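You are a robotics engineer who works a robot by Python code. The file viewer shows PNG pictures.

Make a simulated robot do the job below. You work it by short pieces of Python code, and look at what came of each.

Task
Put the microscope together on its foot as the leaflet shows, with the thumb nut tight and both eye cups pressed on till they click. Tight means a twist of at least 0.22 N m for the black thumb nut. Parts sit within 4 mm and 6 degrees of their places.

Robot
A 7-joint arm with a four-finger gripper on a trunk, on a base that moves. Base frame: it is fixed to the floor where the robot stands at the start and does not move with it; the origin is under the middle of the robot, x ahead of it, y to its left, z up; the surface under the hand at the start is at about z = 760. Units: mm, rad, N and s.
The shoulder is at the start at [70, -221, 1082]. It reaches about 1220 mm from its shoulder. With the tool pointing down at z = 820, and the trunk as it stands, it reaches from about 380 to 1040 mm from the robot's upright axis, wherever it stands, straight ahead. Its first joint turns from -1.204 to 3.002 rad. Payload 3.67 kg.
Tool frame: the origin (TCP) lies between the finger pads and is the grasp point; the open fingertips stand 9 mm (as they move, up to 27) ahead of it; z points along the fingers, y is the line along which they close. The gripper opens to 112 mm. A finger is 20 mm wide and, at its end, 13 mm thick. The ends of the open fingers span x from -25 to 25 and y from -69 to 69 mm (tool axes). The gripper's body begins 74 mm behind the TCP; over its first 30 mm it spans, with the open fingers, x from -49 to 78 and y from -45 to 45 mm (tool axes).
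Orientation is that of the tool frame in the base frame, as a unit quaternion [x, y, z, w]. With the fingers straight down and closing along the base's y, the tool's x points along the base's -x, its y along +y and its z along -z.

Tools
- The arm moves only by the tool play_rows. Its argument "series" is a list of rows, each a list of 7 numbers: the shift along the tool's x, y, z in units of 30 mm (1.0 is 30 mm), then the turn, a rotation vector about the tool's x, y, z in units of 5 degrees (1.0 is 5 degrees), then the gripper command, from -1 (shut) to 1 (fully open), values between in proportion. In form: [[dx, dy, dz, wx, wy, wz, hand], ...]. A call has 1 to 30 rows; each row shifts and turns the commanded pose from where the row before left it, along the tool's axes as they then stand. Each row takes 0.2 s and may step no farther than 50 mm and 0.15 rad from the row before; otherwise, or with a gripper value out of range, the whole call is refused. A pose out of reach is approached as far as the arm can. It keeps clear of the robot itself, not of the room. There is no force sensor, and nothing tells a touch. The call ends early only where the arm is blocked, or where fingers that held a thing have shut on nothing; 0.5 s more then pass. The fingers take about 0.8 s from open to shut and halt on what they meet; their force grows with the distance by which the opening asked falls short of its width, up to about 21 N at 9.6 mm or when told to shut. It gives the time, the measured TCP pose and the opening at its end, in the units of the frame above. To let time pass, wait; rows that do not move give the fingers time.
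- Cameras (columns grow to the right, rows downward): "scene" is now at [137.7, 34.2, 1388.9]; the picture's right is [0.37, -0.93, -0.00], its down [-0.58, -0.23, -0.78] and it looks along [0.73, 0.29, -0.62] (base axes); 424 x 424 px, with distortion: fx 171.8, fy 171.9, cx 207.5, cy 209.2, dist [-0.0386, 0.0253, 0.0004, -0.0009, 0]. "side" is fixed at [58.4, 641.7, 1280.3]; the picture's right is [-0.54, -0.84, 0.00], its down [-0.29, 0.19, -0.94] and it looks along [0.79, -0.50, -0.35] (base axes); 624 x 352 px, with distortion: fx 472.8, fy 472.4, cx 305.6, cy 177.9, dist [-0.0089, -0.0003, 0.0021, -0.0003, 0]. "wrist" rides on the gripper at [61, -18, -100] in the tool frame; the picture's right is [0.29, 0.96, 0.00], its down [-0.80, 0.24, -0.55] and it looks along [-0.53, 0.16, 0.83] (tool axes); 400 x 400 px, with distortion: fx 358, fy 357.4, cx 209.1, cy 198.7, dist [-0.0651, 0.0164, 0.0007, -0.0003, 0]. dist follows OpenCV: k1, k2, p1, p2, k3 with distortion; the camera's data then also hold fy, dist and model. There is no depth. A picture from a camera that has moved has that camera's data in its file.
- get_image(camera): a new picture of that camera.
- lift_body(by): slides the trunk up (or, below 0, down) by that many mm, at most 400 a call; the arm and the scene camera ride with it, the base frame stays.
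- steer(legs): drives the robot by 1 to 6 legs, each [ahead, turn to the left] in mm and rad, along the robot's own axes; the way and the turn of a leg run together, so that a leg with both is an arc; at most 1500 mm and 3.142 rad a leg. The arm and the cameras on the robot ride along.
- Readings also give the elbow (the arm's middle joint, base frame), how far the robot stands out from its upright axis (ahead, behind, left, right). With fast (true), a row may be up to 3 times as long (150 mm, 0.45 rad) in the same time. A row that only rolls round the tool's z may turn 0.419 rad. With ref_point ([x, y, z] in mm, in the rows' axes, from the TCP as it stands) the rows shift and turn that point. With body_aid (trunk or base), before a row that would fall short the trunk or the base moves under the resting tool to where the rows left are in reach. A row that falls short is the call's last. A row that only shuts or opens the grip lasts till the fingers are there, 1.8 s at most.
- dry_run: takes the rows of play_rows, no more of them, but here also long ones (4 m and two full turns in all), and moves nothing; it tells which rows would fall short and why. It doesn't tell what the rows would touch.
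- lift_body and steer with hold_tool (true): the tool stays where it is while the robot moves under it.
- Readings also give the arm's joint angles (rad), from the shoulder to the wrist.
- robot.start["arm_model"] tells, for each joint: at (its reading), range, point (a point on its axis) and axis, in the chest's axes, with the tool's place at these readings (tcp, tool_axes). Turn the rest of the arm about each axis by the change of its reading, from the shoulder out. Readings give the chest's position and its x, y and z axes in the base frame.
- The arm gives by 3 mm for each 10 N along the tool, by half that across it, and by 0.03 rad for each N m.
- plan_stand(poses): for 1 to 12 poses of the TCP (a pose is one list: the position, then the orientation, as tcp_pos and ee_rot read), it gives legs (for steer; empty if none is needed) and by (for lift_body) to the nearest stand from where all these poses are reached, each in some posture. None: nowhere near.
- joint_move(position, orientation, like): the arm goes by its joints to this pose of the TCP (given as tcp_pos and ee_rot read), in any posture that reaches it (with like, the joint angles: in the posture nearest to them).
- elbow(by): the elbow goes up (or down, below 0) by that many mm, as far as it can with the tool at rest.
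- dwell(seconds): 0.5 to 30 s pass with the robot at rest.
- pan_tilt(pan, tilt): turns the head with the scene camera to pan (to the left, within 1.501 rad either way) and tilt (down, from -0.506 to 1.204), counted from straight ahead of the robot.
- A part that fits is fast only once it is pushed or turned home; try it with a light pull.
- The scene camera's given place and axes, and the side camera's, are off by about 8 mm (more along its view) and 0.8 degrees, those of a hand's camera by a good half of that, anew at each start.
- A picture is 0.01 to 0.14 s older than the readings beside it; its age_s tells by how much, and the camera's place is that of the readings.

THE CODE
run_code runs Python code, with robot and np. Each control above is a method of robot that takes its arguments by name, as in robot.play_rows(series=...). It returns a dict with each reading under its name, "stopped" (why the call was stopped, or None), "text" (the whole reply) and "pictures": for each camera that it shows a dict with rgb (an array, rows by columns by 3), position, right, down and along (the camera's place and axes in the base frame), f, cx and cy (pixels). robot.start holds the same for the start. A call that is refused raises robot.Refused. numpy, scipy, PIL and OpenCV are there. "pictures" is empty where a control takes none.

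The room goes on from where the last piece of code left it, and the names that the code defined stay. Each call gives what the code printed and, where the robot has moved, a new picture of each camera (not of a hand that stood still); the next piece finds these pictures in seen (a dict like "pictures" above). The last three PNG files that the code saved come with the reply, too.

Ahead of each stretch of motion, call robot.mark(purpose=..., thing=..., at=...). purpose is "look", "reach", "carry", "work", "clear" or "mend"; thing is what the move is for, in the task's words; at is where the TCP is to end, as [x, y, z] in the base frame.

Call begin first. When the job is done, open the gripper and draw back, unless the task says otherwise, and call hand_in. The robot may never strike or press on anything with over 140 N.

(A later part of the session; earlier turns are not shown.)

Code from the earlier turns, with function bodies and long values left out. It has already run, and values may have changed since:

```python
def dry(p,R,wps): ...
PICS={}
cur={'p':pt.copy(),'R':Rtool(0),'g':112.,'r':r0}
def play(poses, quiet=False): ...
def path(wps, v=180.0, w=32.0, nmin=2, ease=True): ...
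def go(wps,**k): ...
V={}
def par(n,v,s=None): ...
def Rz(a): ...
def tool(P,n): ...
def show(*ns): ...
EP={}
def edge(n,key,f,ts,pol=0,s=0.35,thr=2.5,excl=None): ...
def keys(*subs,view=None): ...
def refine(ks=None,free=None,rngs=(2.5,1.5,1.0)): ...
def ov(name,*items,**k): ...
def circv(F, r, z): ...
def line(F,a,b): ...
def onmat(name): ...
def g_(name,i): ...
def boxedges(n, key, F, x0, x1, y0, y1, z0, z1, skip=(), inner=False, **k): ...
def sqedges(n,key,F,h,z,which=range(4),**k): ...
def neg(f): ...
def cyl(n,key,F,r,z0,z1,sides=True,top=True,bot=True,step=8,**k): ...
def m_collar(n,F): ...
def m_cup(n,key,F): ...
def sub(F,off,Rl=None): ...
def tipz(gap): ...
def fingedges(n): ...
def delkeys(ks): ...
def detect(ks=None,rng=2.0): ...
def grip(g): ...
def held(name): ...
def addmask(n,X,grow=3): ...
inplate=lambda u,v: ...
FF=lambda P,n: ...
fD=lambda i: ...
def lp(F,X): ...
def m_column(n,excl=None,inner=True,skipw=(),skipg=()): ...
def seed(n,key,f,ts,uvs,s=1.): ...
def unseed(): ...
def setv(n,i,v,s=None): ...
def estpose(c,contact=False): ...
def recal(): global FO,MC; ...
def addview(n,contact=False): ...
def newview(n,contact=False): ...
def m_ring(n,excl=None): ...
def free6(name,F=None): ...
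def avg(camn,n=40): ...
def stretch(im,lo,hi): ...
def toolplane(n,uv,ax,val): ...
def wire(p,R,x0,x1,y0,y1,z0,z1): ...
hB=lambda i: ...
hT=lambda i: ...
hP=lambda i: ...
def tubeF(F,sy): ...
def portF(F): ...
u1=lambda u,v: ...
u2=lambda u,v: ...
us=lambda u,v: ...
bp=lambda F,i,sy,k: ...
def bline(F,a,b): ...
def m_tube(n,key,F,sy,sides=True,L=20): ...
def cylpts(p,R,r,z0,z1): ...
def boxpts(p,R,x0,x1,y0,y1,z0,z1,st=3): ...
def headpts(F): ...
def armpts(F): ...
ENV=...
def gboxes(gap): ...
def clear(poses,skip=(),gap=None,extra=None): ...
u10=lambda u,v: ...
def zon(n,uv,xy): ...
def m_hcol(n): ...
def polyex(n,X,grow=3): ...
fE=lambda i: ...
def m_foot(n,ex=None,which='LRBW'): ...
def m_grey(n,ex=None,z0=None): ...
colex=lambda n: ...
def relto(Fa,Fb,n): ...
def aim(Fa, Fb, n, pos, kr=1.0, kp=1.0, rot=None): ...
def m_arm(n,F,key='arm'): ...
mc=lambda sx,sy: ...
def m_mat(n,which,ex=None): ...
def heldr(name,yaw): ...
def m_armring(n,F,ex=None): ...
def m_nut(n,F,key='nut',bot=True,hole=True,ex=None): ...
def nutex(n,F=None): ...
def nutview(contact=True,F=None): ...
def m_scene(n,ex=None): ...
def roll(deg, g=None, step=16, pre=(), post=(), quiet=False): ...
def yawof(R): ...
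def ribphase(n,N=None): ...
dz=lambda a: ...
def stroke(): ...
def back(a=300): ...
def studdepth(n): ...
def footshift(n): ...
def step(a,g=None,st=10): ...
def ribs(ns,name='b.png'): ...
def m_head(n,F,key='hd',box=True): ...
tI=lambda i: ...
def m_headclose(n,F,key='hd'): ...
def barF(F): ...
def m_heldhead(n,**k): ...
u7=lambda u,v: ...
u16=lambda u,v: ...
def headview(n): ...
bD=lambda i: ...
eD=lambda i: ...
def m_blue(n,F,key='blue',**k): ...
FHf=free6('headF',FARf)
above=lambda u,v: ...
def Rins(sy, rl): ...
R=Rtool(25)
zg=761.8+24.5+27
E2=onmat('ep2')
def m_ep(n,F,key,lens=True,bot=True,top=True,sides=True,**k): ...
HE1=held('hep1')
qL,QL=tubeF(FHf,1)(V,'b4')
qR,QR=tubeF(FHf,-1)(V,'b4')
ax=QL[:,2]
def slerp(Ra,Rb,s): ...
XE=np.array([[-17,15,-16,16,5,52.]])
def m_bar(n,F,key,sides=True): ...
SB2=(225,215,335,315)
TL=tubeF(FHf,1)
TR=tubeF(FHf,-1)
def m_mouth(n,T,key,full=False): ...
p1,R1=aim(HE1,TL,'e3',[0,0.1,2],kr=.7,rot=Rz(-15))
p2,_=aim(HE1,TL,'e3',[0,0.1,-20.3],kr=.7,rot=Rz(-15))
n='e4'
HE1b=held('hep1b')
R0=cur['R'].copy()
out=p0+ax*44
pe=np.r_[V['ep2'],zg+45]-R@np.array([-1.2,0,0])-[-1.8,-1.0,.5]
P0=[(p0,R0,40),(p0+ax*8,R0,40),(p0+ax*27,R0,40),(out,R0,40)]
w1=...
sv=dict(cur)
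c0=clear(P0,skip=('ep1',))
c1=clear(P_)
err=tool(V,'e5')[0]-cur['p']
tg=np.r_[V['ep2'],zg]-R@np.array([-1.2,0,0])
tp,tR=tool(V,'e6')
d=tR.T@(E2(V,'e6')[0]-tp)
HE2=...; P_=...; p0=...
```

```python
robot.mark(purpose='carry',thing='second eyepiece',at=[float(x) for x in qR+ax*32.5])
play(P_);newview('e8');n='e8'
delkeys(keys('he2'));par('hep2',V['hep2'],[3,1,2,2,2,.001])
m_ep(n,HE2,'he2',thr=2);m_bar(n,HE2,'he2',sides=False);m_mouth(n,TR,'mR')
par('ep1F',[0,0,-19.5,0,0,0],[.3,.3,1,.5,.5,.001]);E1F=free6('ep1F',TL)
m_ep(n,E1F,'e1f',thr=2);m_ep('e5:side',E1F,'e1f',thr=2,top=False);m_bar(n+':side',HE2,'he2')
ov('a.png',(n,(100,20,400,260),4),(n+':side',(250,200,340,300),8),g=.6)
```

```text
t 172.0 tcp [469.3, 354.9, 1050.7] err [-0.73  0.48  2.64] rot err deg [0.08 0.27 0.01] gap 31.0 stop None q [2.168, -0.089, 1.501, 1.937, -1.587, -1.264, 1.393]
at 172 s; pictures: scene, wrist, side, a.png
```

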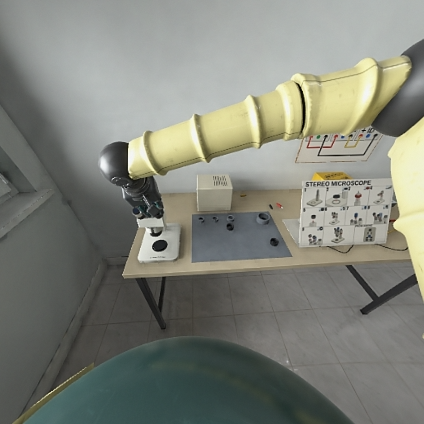

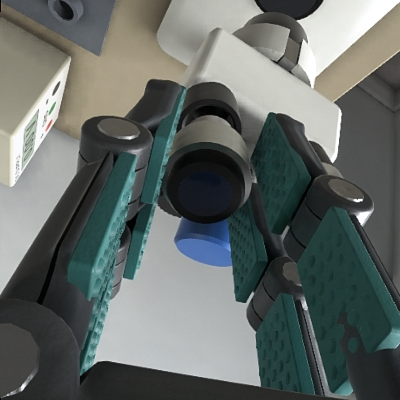

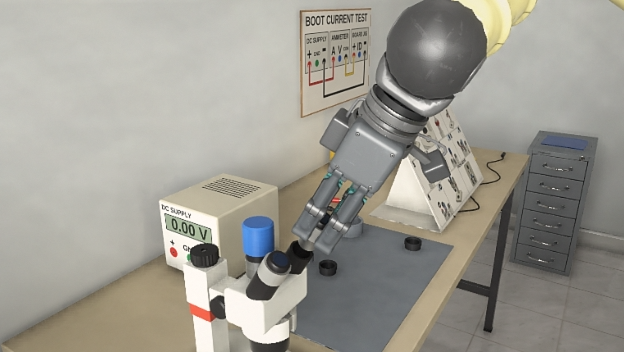

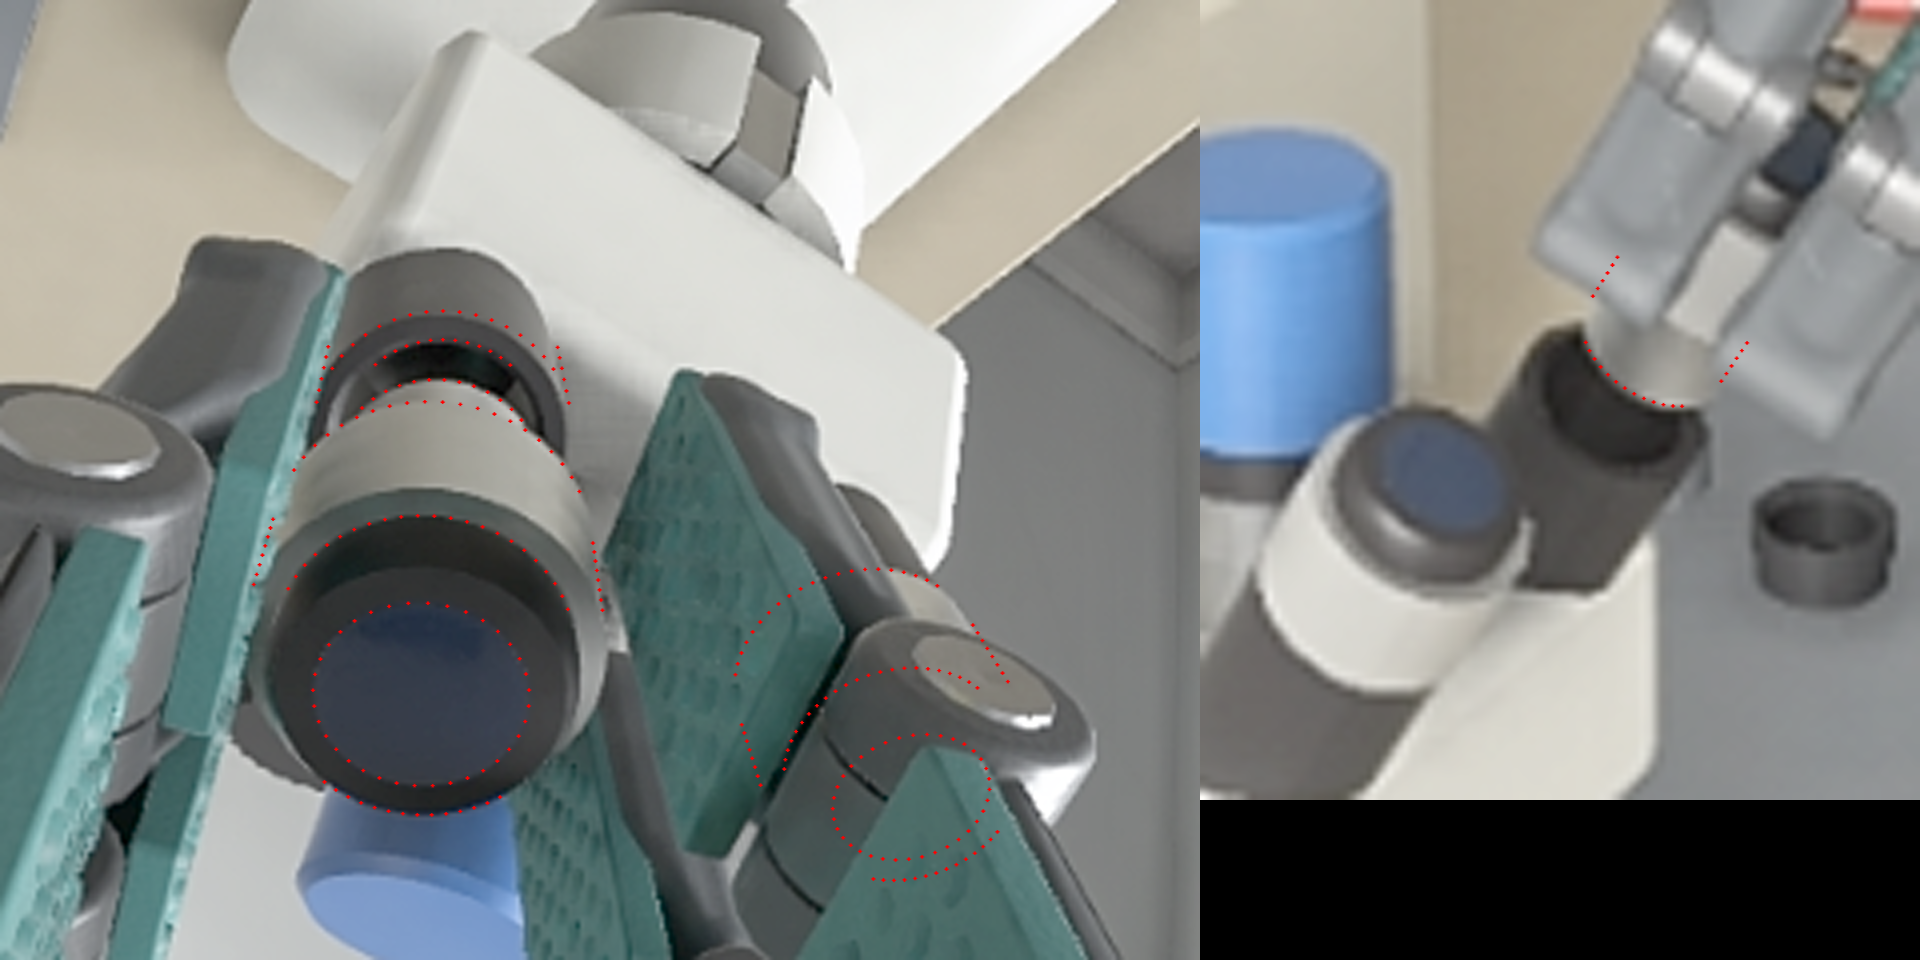

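```python
delkeys(keys('e1f',view='e8')+[('e8:side','he2b1'),('e8:side','he2b-1')])
edge('e8:side','he2bB',circv(HE2,g_('ebar',0),g_('ebar',1)),np.arange(-80,81,8))
refine(keys(view='e8')+keys(view='e8:side')+keys('e1f'),free=['hep2','v_e8','ep1F'],rngs=(2,1.5,1,1));show('hep2','v_e8','ep1F');print(relto(HE2,TR,'e8'))
ov('a.png',('e8',(140,60,280,240),5),('e8:side',(250,200,340,300),8),g=.55)
```

```text
rms 0.489 n 235 it 3
hep2 [-2.03  0.68 51.53 -1.61 -0.23  0.  ] +- [0.07 0.09 0.14 0.13 0.1  0.  ]
v_e8 [-0.67  0.02 -0.27 -0.    0.01  0.  ] +- [0.14 0.11 0.15 0.06 0.06 0.06]
ep1F [ -0.14  -0.07 -19.27   0.39  -0.22   0.  ] +- [0.2  0.28 0.41 0.4  0.3  0.  ]
(array([-0.83, -0.31, 12.33]), array([ 1.71,  0.11, 14.89]))
at 172 s; pictures: a.png
```

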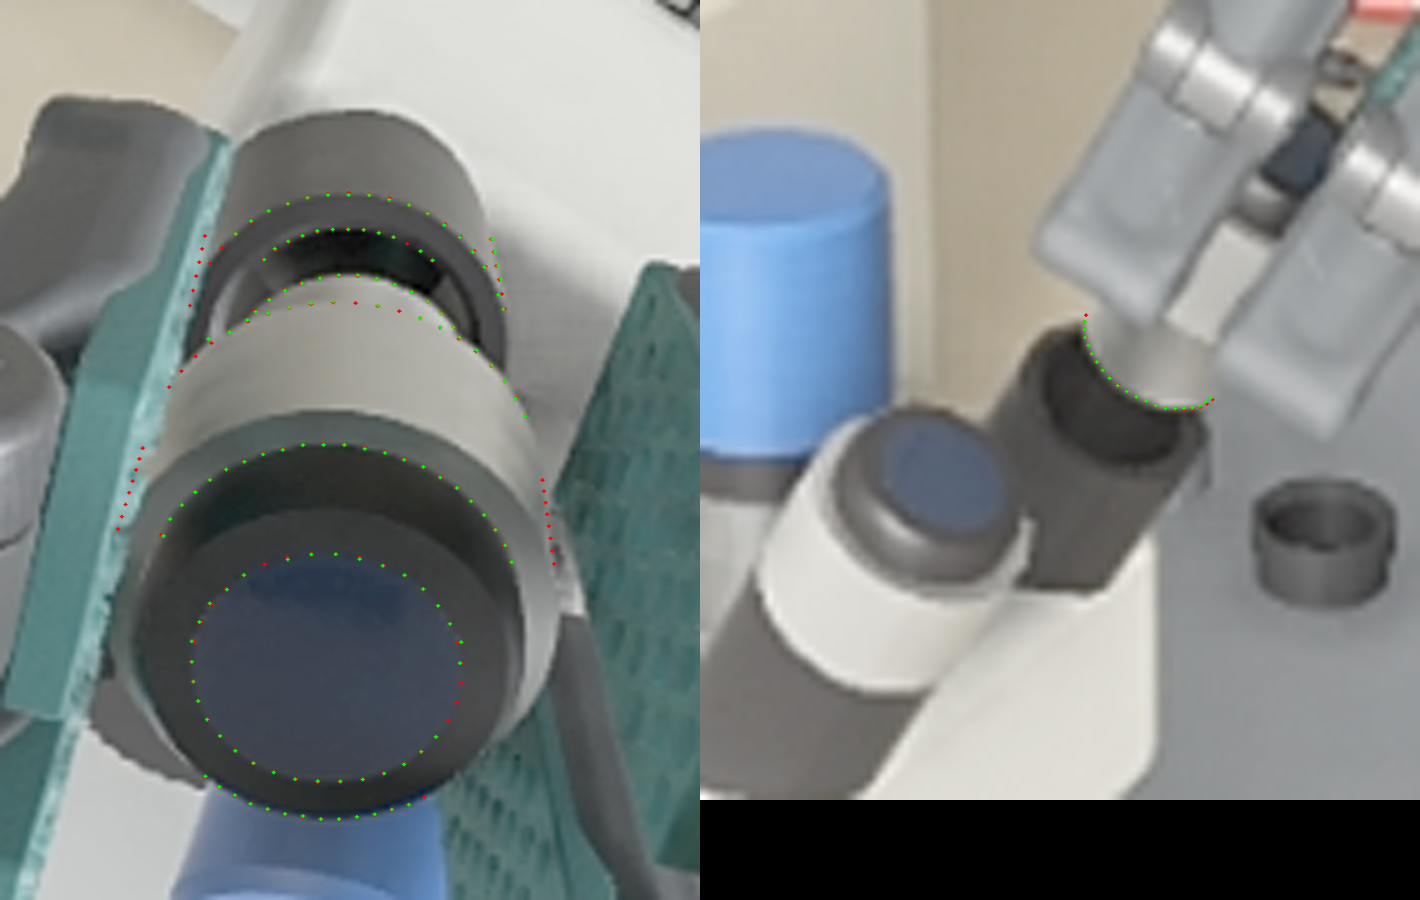

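```python
p1,R1=aim(HE2,TR,'e8',[-.05,0,4],kr=.9,rot=Rz(15));p2,_=aim(HE2,TR,'e8',[-.05,0,-20.3],kr=.9,rot=Rz(15))
go([(p1,R1),(p2,R1)],v=26)
newview('e9',contact=True);n='e9'
par('hep2b',V['hep2'],[1,1,5,1,1,.001]);HE2b=held('hep2b');m_ep(n,HE2b,'he2',thr=2)
refine(keys(view=n),free=['hep2b','v_e9'],rngs=(2.5,1.5,1,1));show('hep2b','v_e9');print(relto(HE2b,TR,n));print('err in tube frame',QL.T@(tool(V,n)[0]-cur['p']),'before',QL.T@(tool(V,'e8')[0]-PICS['e8']['cp']))
ov('a.png',(n,(100,60,380,300),4),(n+':side',(240,200,350,300),8),g=.6)
```

```text
t 173.8 tcp [483.1, 363.7, 1023.2] err [-1.42  0.69  3.13] rot err deg [-0.11  0.17 -0.23] gap 31.0 stop None q [2.15, -0.124, 1.454, 1.906, -1.618, -1.257, 1.401]
rms 0.342 n 86 it 1
hep2b [-1.85  0.57 51.49 -1.42  0.02 -0.  ] +- [0.11 0.17 0.15 0.23 0.17 0.  ]
v_e9 [ 0.  0.  0.  0.  0. -0.] +- [0.4  0.4  0.4  0.06 0.06 0.06]
(array([  0.76,  -0.38, -19.93]), array([-0.26,  0.4 , 14.91]))
err in tube frame [0.14 0.66 2.55] before [-0.93  0.69  2.21]
at 174 s; pictures: scene, wrist, side, a.png
```

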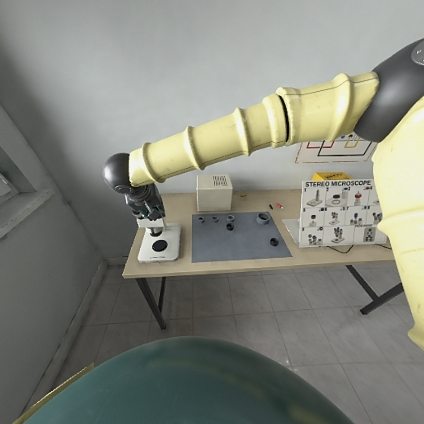

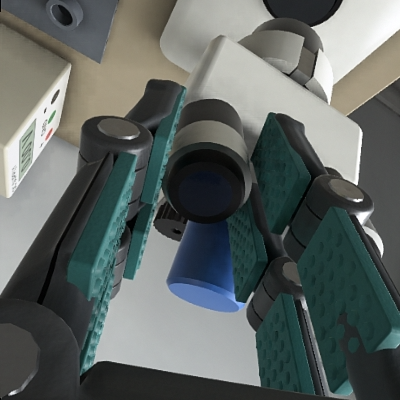

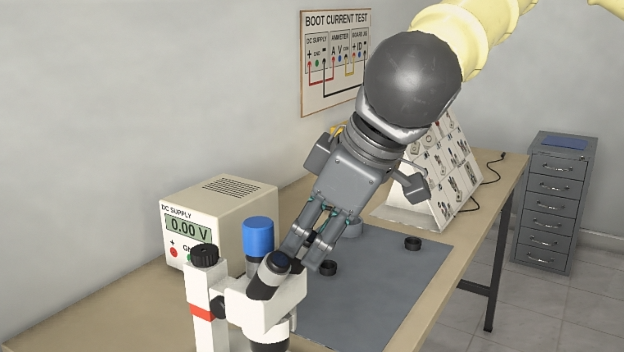

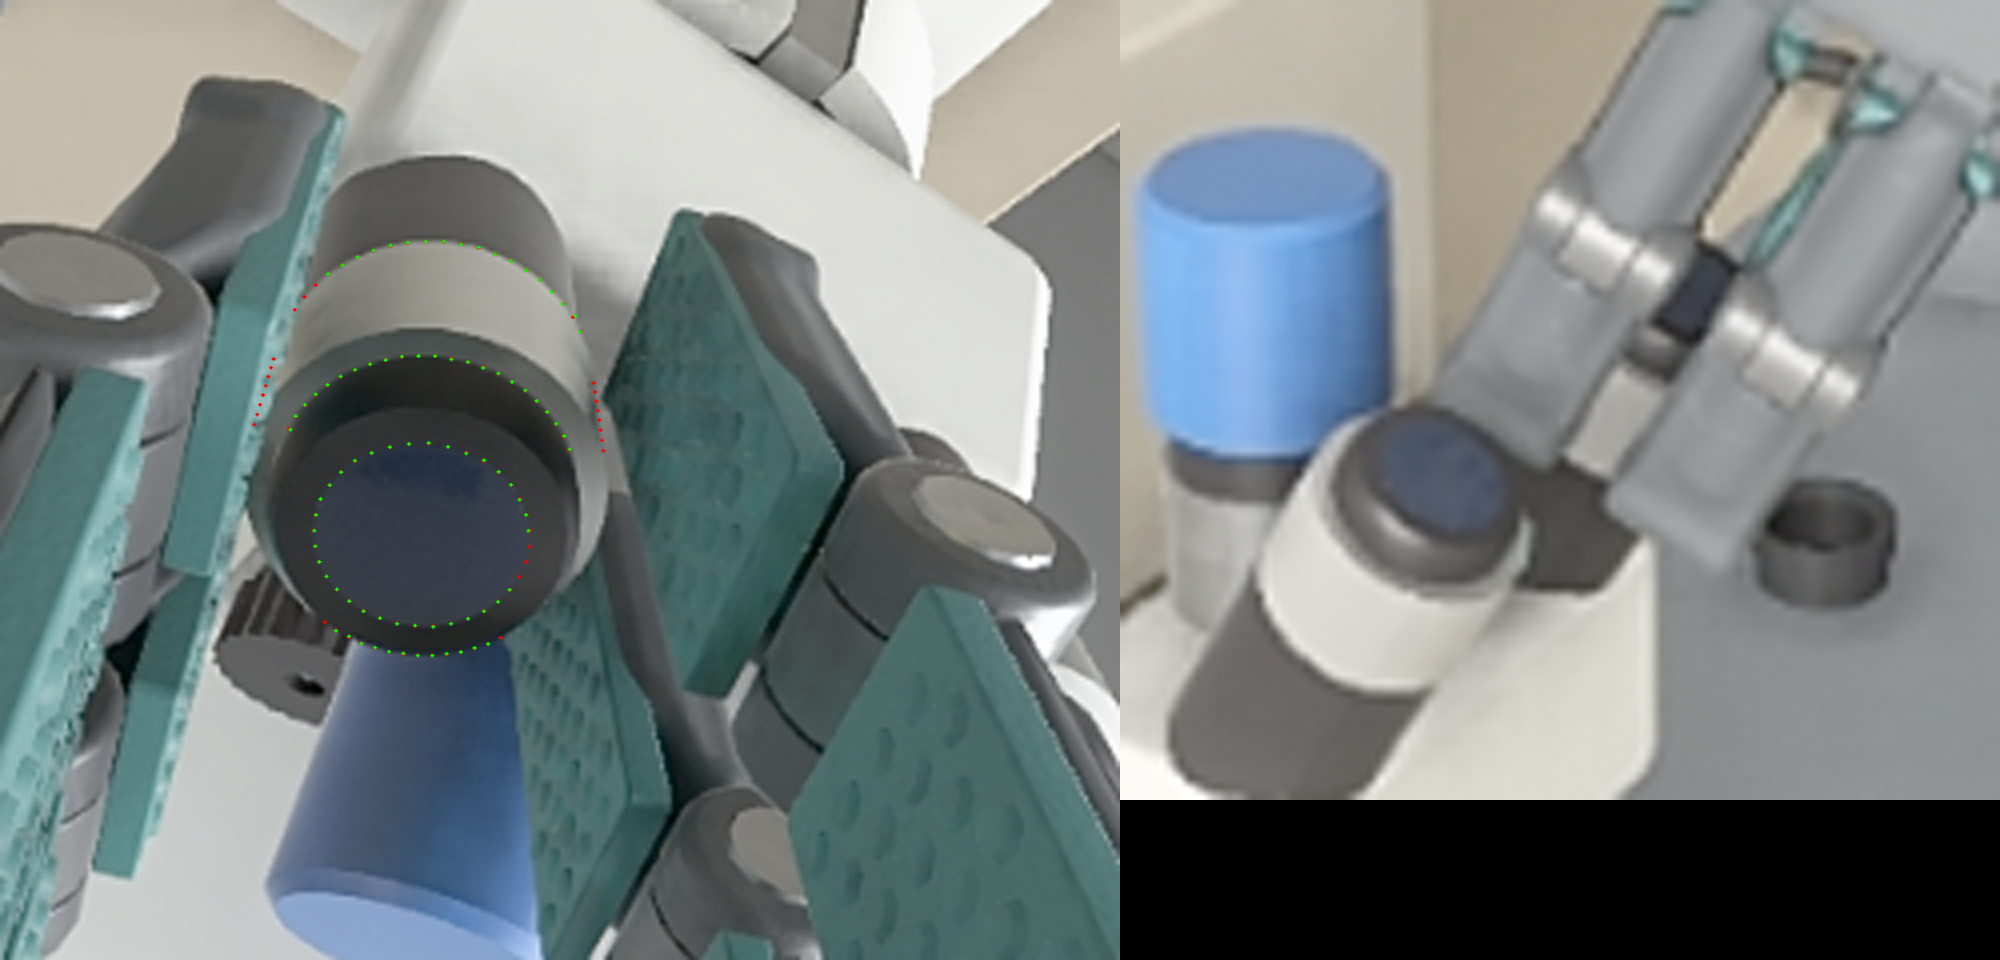

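```python
ENV['ep2']=np.vstack([cylpts(qR,QR,16,0,19.5),cylpts(qR,QR,13.3,19,27)]);I3=np.eye(3)
ENV['stands']=np.vstack([cylpts([815,166,761.8],I3,23,0,18),cylpts([779,243,761.8],I3,19,0,14),cylpts([747,311,761.8],I3,19,0,14),cylpts([870,5,761.8],I3,34,0,30)])
p0=cur['p'].copy();R0=cur['R'].copy();out=p0+ax*44;zc=761.8+4.5+27
pe=np.r_[V['cup2'],zc+40]-R@np.array([-1.2,0,0])-[-2.1,0,.6]
P0=[(p0,R0,40),(p0+ax*8,R0,40),(p0+ax*27,R0,40),(out,R0,40)]
w1=[(np.array([490,305,1062.]),slerp(R0,R,.12),48),(np.array([590,220,1010.]),slerp(R0,R,.55),54),(np.array([725,156,915.]),R,56),(pe+[0,0,30],R,56),(pe,R,56)]
sv=dict(cur);cur.update(p=out,g=40);P_=path(w1,v=190);cur.update(sv)
c0=clear(P0,skip=('ep2',));c1=clear(P_);print(len(P_),c0,c1)
if min(v[0] for v in c1.values())>12:
    robot.mark(purpose='clear',thing='second eyepiece',at=[float(x) for x in out]);play(P0)
    robot.mark(purpose='reach',thing='eye cup',at=[float(x) for x in np.r_[V['cup2'],zc]]);play(P_)
    newview('c0');C2=onmat('cup2');m_cup('c0','cup2',C2)
    ov('a.png',('c0',(120,40,300,200),6),('c0:side',SB2,8),g=.55)
```

```text
14 {'head': (3.9, 0, 11), 'blue': (8.3, 0, 11), 'ep1': (8.4, 0, 12)} {'blue': (33.7, 0, 11), 'ep1': (34.9, 0, 11), 'ep2': (20.0, 0, 11), 'cup2': (29.2, 13, 11), 'stands': (33.1, 13, 6)}
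t 175.3 tcp [462.9, 353.1, 1061.2] err [-1.67 -0.61  3.03] rot err deg [-0.11  0.17 -0.23] gap 39.8 stop None q [2.19, -0.098, 1.515, 1.93, -1.56, -1.295, 1.395]
t 178.6 tcp [747.2, 150.2, 833.7] err [-3.22 -1.18  1.  ] rot err deg [-0.14  0.09 -0.18] gap 55.4 stop None q [1.761, 0.19, 1.267, 1.525, -1.365, -1.319, 0.845]
at 179 s; pictures: scene, wrist, side, a.png
```

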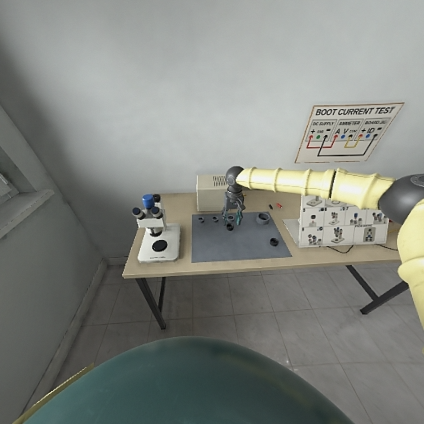

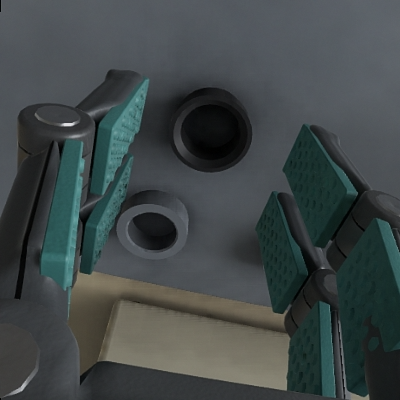

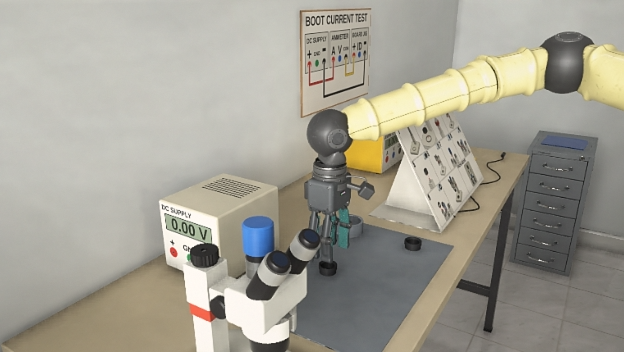

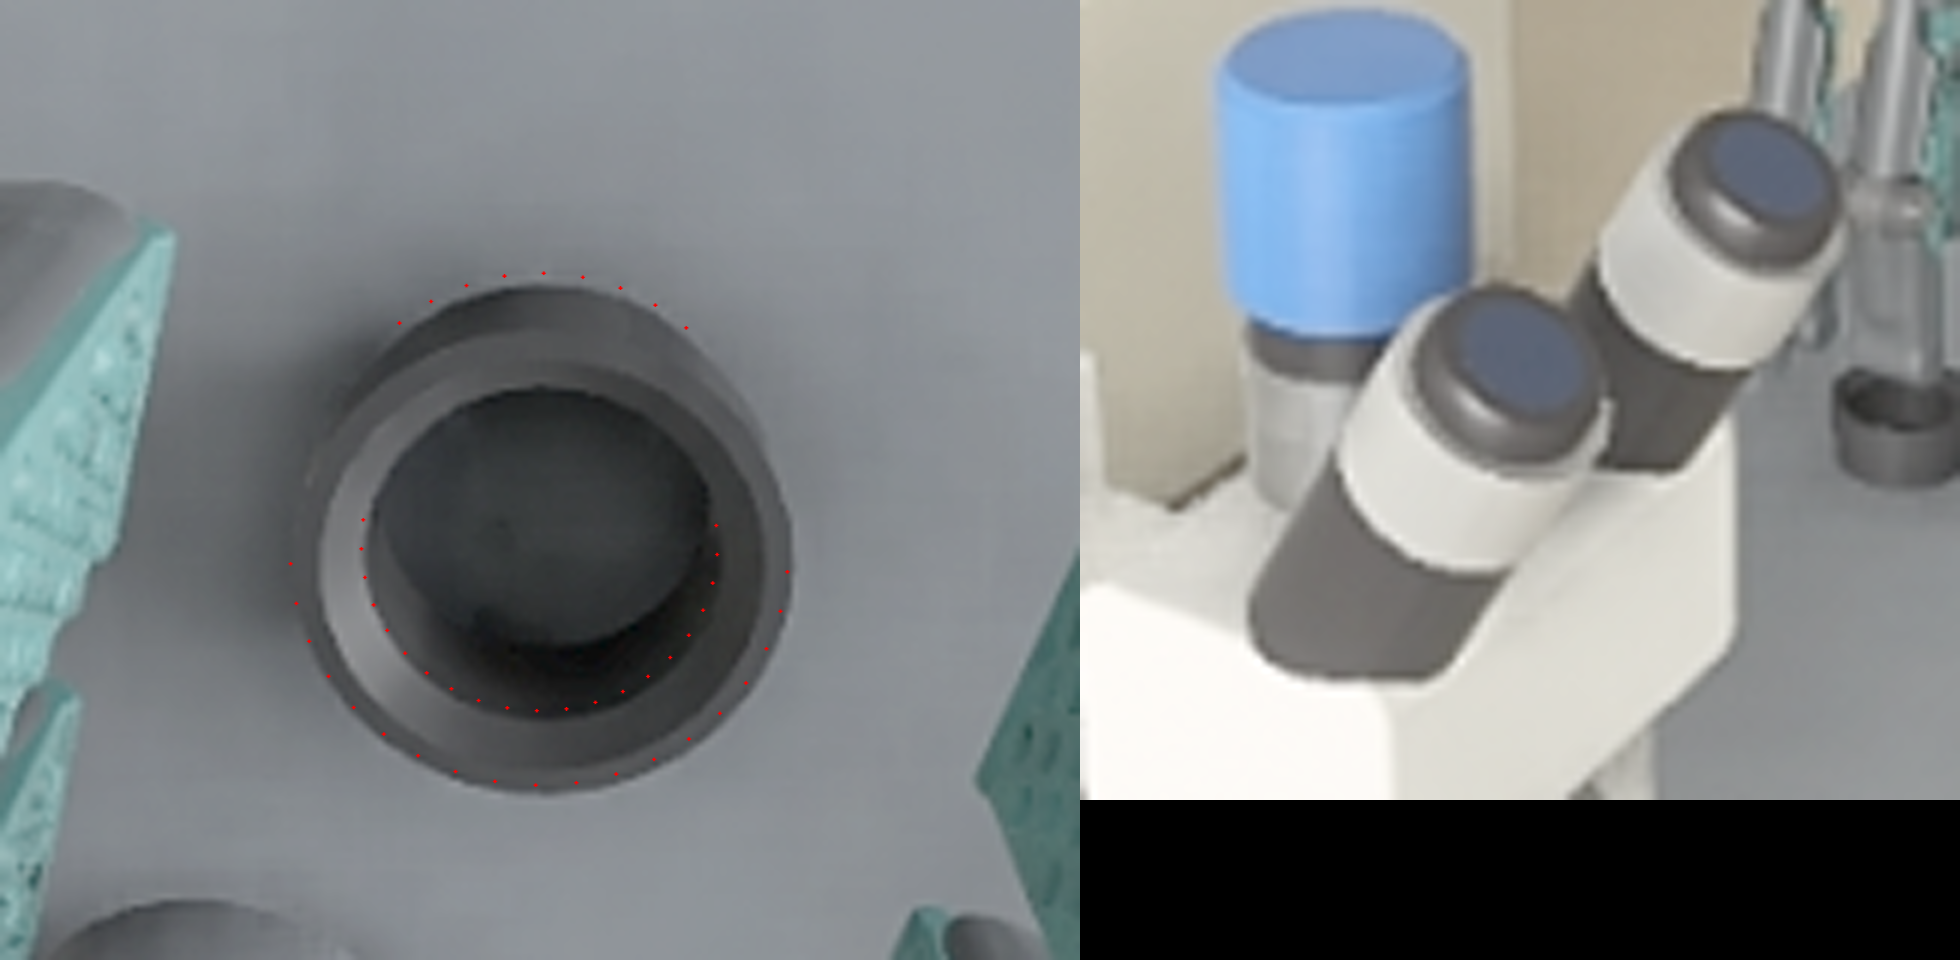

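```python
par('cupE',[16.8,13.6,1.0],[.6,.5,1.])
def m_cup2(n,key,F,bore=True,thr=1.8):
    cD=lambda i:g_('cupD',i)
    edge(n,key+'T',circv(F,cD(0),cD(1)),np.arange(90,271,6),thr=thr);edge(n,key+'B',circv(F,cD(2),0),np.arange(-42,43,6),thr=thr)
    edge(n,key+'I',circv(F,cD(3),cD(4)),np.r_[-56:57:8,110:251:8],thr=thr)
    edge(n,key+'R',circv(F,g_('cupE',0),cD(1)),np.arange(0,360,10),thr=thr)
    if bore: edge(n,key+'U',circv(F,g_('cupE',1),g_('cupE',2)),np.arange(130,231,10),thr=thr)
refine(keys('cup2',view='c0'),free=['cup2','v_c0'],rngs=(3,2,1.5))
m_cup2('c0','cup2',C2);refine(keys('cup2'),free=['cup2','v_c0','cupD','cupE'],rngs=(2,1.5,1));show('cup2','v_c0','cupD','cupE')
err=tool(V,'c0')[0]-cur['p'];print(err)
tg=np.r_[V['cup2'],zc]-R@np.array([-1.0,0,0])
go([(tg-np.array([err[0],err[1]*.5,1.2]),R,48)],v=80)
newview('c1');m_cup('c1','cup2',C2);refine(keys(view='c1'),free=['v_c1'],rngs=(3,2,1.5));m_cup2('c1','cup2',C2)
refine(keys('cup2'),free=['cup2','v_c0','v_c1','cupD','cupE'],rngs=(2,1.5,1));show('cup2','v_c1','cupD','cupE')
tp,tR=tool(V,'c1');d=tR.T@(C2(V,'c1')[0]-tp);print('cup in tool',d)
ov('a.png',('c1',(100,100,320,300),5),g=.55)
```

```text
rms 0.35 n 352 it 0
rms 0.396 n 654 it 0
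cup2 [749.39 151.86] +- [0.03 0.04]
v_c0 [-0.33 -0.69 -0.24 -0.03  0.02 -0.  ] +- [0.1  0.1  0.22 0.06 0.06 0.06]
cupD [18.84 16.67 17.57 13.71 13.59] +- [0.04 0.08 0.04 0.03 0.07]
cupE [16.8  13.55 -0.04] +- [0.05 0.28 0.68]
[-2.43 -1.26  1.58]
t 179.8 tcp [748.6, 152.7, 795.2] err [-2.32  0.63  3.1 ] rot err deg [-0.14  0.09 -0.18] gap 49.4 stop None q [1.721, 0.18, 1.239, 1.513, -1.398, -1.281, 0.85]
rms 0.381 n 47 it 0
rms 0.382 n 771 it 1
cup2 [749.38 151.86] +- [0.03 0.04]
v_c1 [-0.38 -0.37 -0.4  -0.01  0.01 -0.  ] +- [0.08 0.07 0.15 0.06 0.06 0.06]
cupD [18.87 16.62 17.56 13.73 13.58] +- [0.04 0.07 0.03 0.03 0.06]
cupE [16.79 13.54  0.  ] +- [0.04 0.22 0.45]
cup in tool [-0.82 -0.05 32.3 ]
at 180 s; pictures: scene, wrist, side, a.png
```

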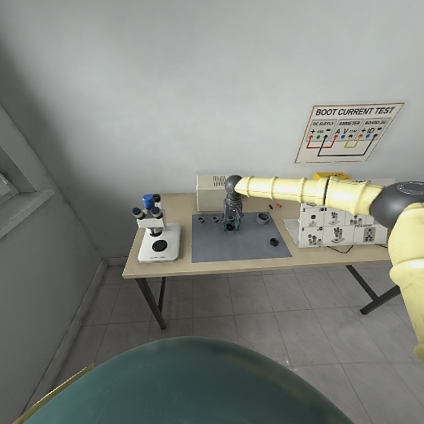

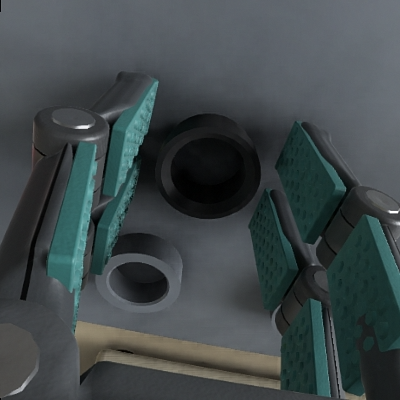

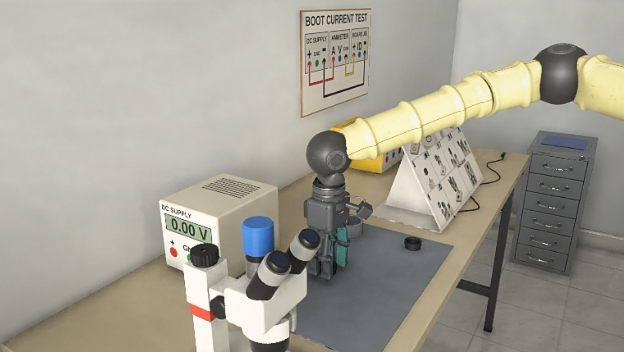

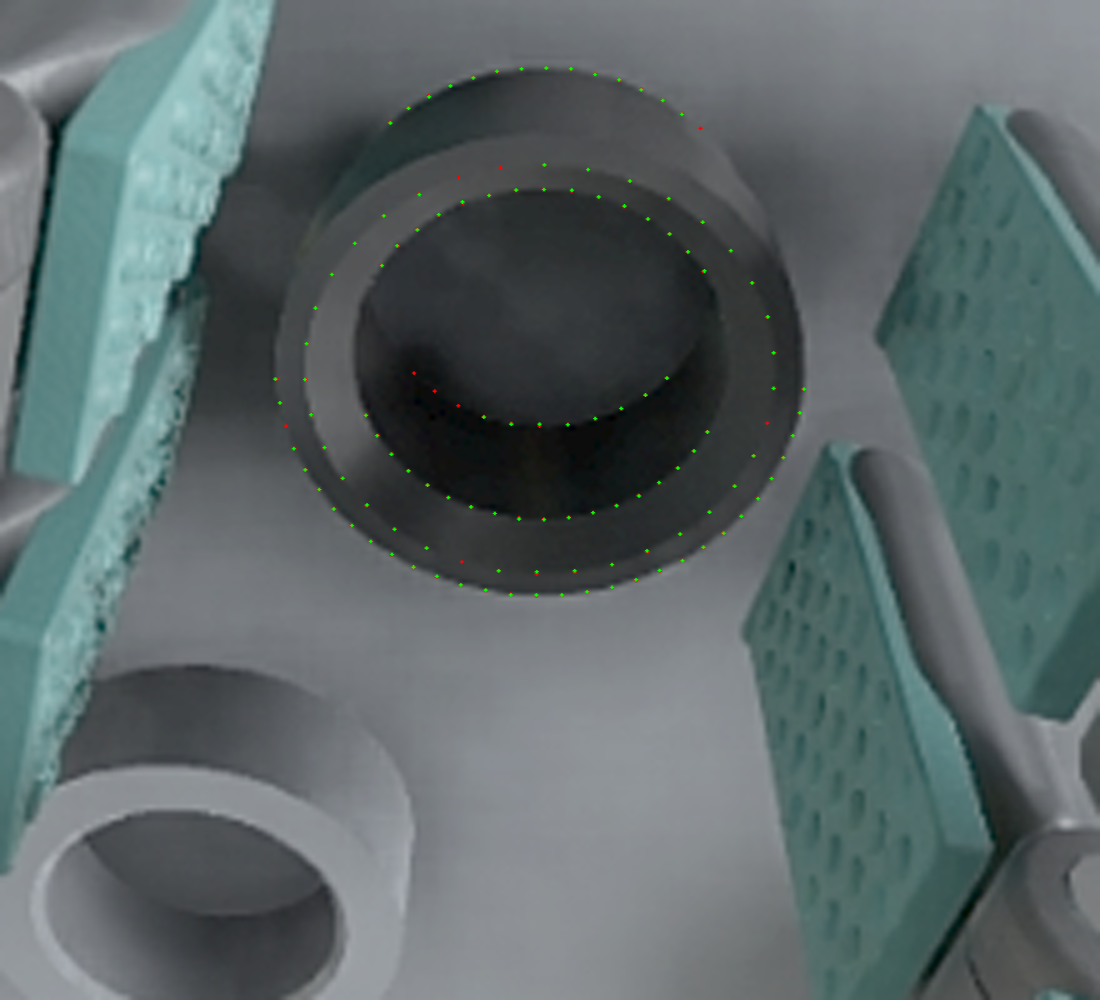

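```python
play([(cur['p'],R,41),(cur['p'],R,21)])
newview('c2',contact=True);par('hc2',[-1,0,32.3,0,0,0],[3,1,2,3,3,.001]);HC2=held('hc2');m_cup2('c2','hc2',HC2);refine(keys('hc2'),free=['hc2'],rngs=(3,2,1,1));show('hc2')
for rl in (0,-5,-10,-15): print(rl,clear([(qL+ax*(19.3+32.3),Rins(1,rl),46)],skip=('ep1',)))
RL=Rins(1,-5);pa=qL+ax*(27+10)-RL@V['hc2'][:3]-np.array([-1.6,.6,1.8]);p0=cur['p'].copy()
w2=[(p0+[0,0,40],R),(np.array([720,165,905.]),slerp(R,RL,.1)),(np.array([555,265,1075.]),slerp(R,RL,.55)),(np.array([450,360,1112.]),slerp(R,RL,.92)),(pa+ax*34,RL),(pa,RL)]
XC=np.array([[-20,18,-19,19,15,32.5]])
P_=path(w2,v=170);print(len(P_),clear(P_[2:],gap=37,extra=XC,skip=('cup2',)))
print(dry(cur['p'],cur['R'],[(a[0],a[1]) for a in P_]))
ov('a.png',('c2',(100,60,320,280),4),g=.55)
```

```text
t 180.7 tcp [748.7, 153.1, 795.0] err [-2.22  1.03  2.9 ] rot err deg [-0.14  0.09 -0.18] gap 35.9 stop None q [1.721, 0.18, 1.239, 1.513, -1.398, -1.279, 0.848]
rms 0.296 n 89 it 0
hc2 [-0.78 -0.15 32.35  0.01 -0.26 -0.  ] +- [0.1  0.06 0.15 0.27 0.21 0.  ]
0 {'head': (26.0, 0, 6), 'blue': (13.2, 0, 6), 'ep2': (13.0, 0, 6)}
-5 {'head': (25.9, 0, 11), 'blue': (15.4, 0, 6), 'ep2': (12.7, 0, 6)}
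-10 {'head': (25.9, 0, 11), 'blue': (17.3, 0, 6), 'ep2': (12.0, 0, 6)}
-15 {'head': (25.9, 0, 6), 'blue': (19.3, 0, 6), 'ep2': (11.0, 0, 6)}
20 {'head': (34.7, 17, 16), 'blue': (23.4, 17, 6), 'ep1': (7.7, 17, 16), 'ep2': (21.7, 17, 6)}
every row is in reach
at 181 s; pictures: scene, wrist, side, a.png
```

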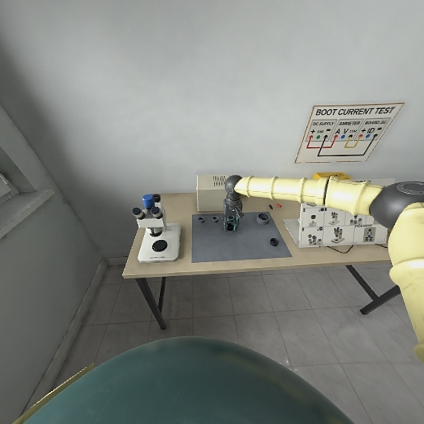

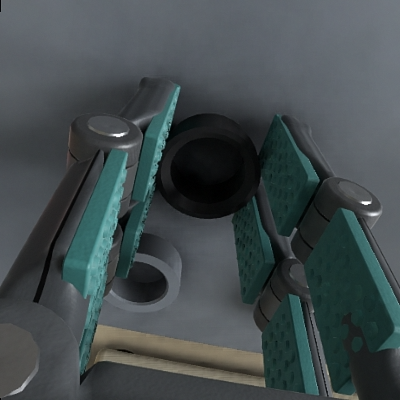

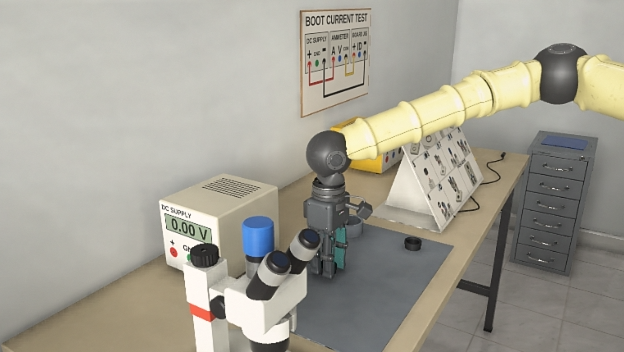

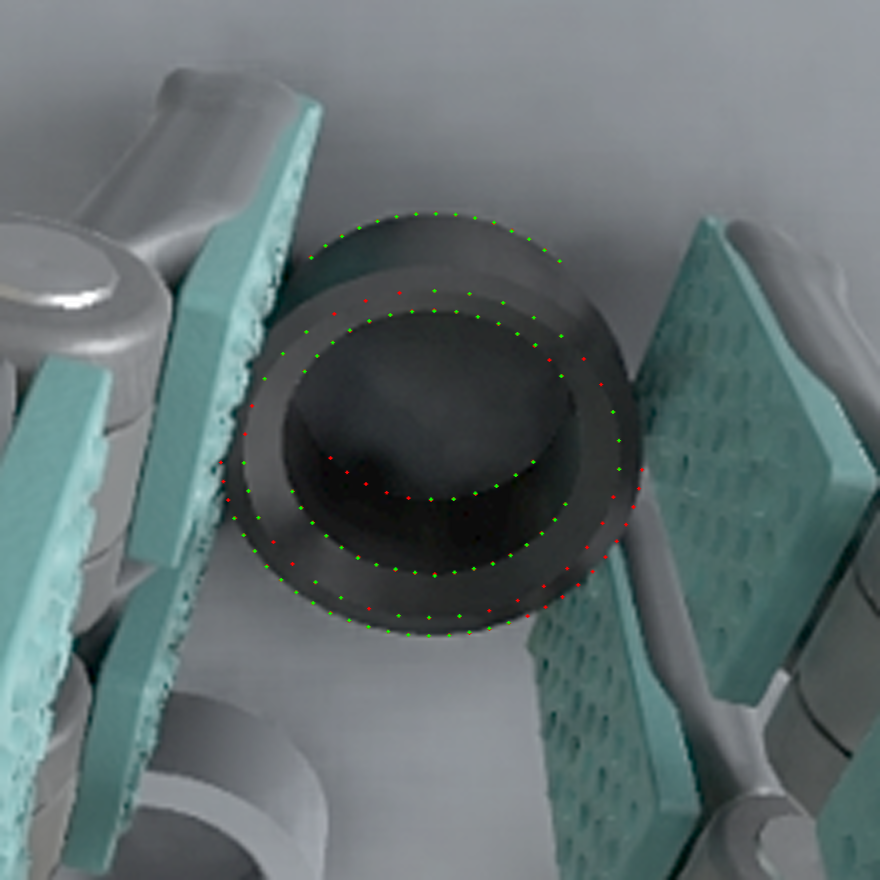

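```python
robot.mark(purpose='carry',thing='eye cup',at=[float(x) for x in qL+ax*(19.3+32.3)])
play(P_);newview('c3');n='c3'
delkeys(keys('hc2'));m_cup2(n,'hc2',HC2)
par('ep2F',[0,0,-19.5,0,0,0],[.3,.3,1,.5,.5,.001]);E2F=free6('ep2F',TR)
for s in ('c0:side','c2:side'): m_ep(s,E2F,'e2f',thr=2,top=False);m_ep(s,E1F,'e1f',thr=2,top=False)
refine(keys('e1f','e2f'),free=['ep1F','ep2F'],rngs=(1.5,1,1));show('ep1F','ep2F')
m_ep(n,E1F,'e1f',thr=2);m_ep(n,E2F,'e2f',thr=2);m_cup2(n+':side','hc2',HC2)
ov('a.png',(n,(0,40,300,280),4),(n+':side',(240,210,330,305),8),g=.6)
```

```text
t 185.1 tcp [438.8, 412.7, 1054.4] err [-2.    0.21  1.07] rot err deg [-0.11  0.25 -0.2 ] gap 35.9 stop None q [2.236, -0.213, 1.499, 1.833, -1.522, -1.23, 1.758]
rms 0.521 n 448 it 3
ep1F [ -0.13  -0.05 -19.38   0.65  -0.17   0.  ] +- [0.16 0.27 0.37 0.33 0.23 0.  ]
ep2F [ -0.1    0.   -19.25  -0.3   -0.45   0.  ] +- [0.17 0.28 0.35 0.37 0.27 0.  ]
at 185 s; pictures: scene, wrist, side, a.png
```

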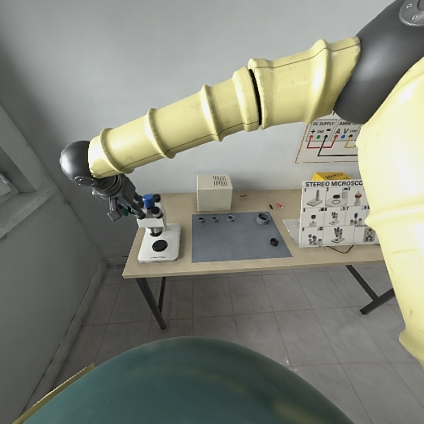

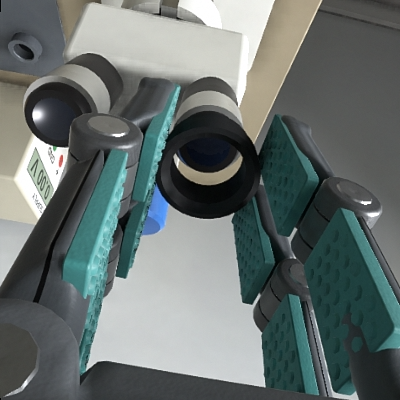

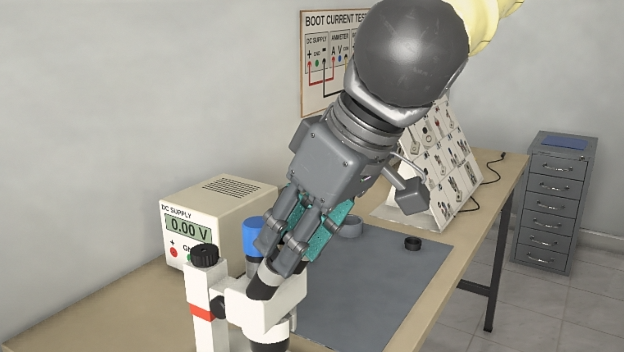

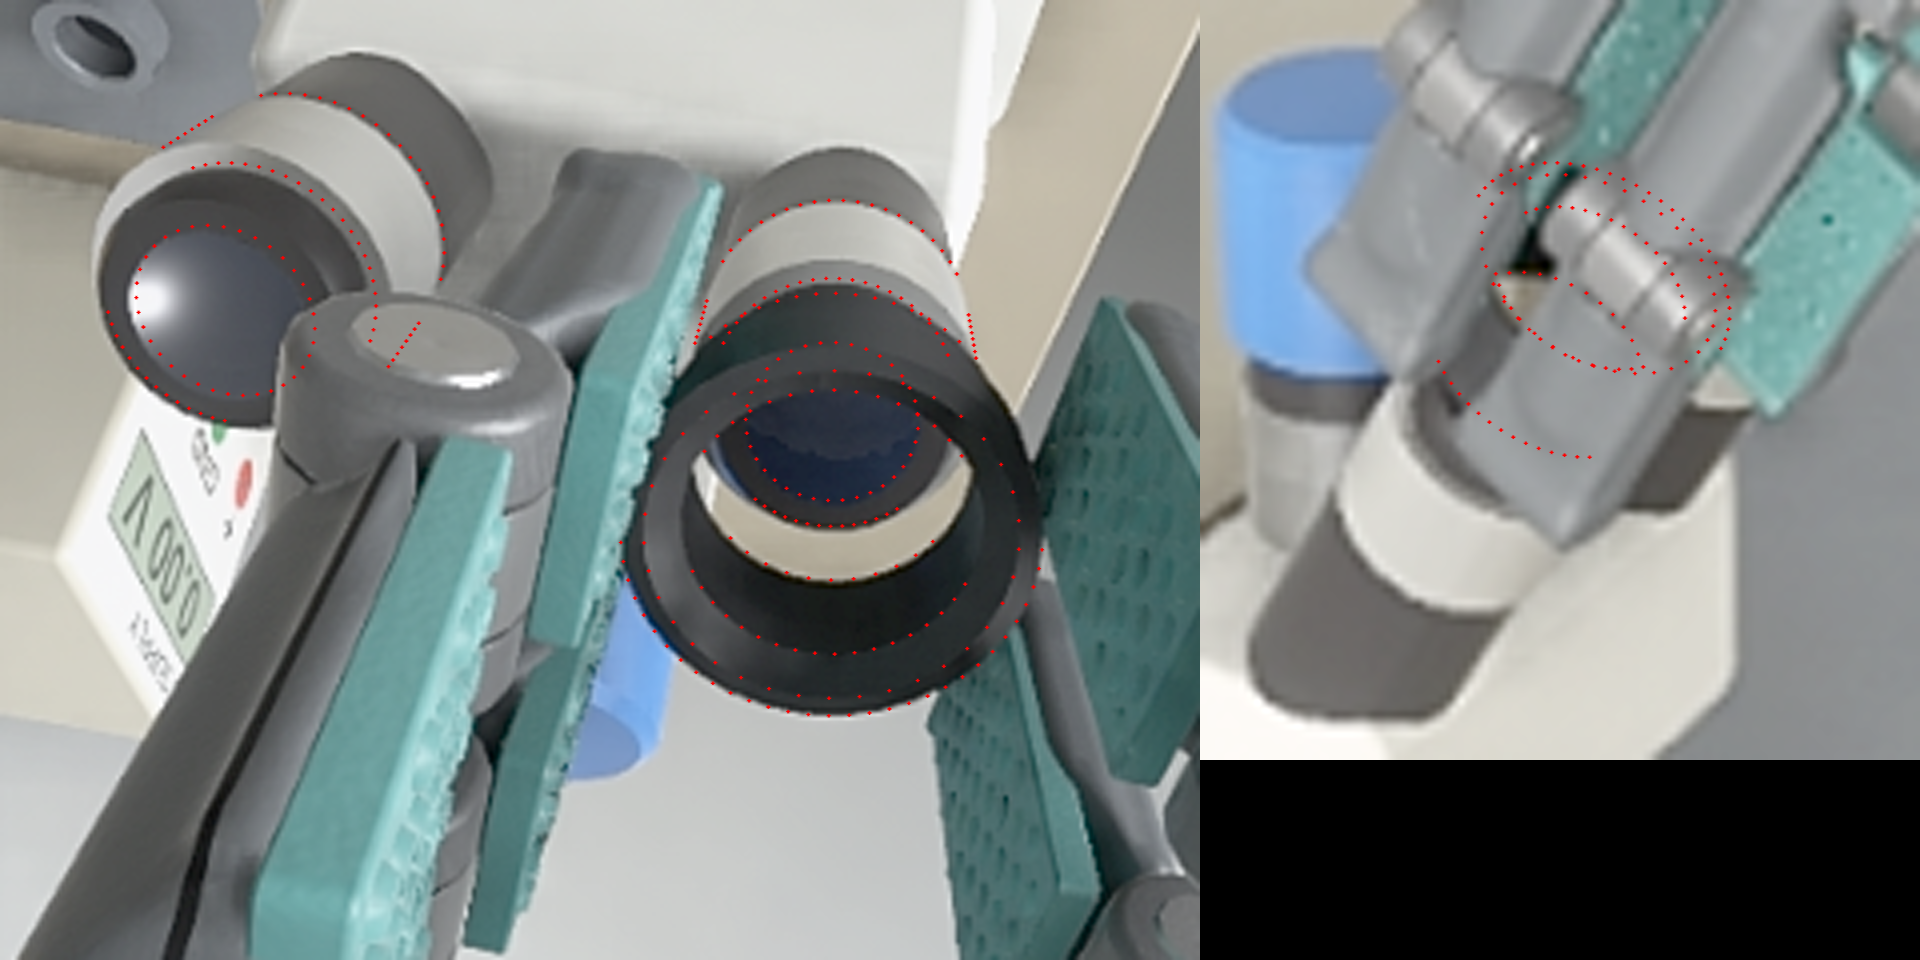

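```python
delkeys(keys(view='c3:side')+[('c3','e1fK')])
edge(n,'e1fL',circv(E1F,eD(5),eD(6)),np.arange(90,271,10),thr=1.5)
edge(n,'e1fG',circv(E1F,eD(0),eD(2)),np.arange(-48,49,6));edge(n,'e2fG',circv(E2F,eD(0),eD(2)),np.arange(-48,49,6))
refine(keys(view=n)+keys('e1f','e2f'),free=['hc2','v_c3','ep1F','ep2F','epD','epT','ep1','ep2','hep1','hep1b','hep2','hep2b','v_e0','v_e1','v_e5','v_e6'],rngs=(2.5,1.5,1,1));show('hc2','v_c3','ep1F','ep2F','epD','epT');print(relto(HC2,E1F,n),relto(HC2,TL,n))
ov('a.png',(n,(0,40,300,240),6),g=.6)
```

```text
rms 0.579 n 2001 it 2
hc2 [-0.84 -0.13 32.39  0.03 -0.4   0.  ] +- [0.1  0.05 0.16 0.24 0.17 0.  ]
v_c3 [-0.24  0.1  -0.49  0.05 -0.01 -0.02] +- [0.2  0.14 0.15 0.05 0.06 0.05]
ep1F [ -0.36  -0.07 -19.17   0.15   0.04  -0.  ] +- [0.11 0.18 0.2  0.17 0.16 0.  ]
ep2F [ -0.29  -0.11 -19.62   0.04   0.13  -0.  ] +- [0.11 0.2  0.2  0.21 0.15 0.  ]
epD [15.97 19.35 39.14 13.33 46.    9.05 46.42] +- [0.02 0.06 0.1  0.03 1.5  0.01 0.08]
epT [12.21] +- [0.03]
(array([-0.5 ,  0.02, 55.4 ]), array([-0.28, -0.28, -5.19])) (array([-0.82, -0.19, 36.23]), array([-0.14, -0.23, -5.2 ]))
at 185 s; pictures: a.png
```

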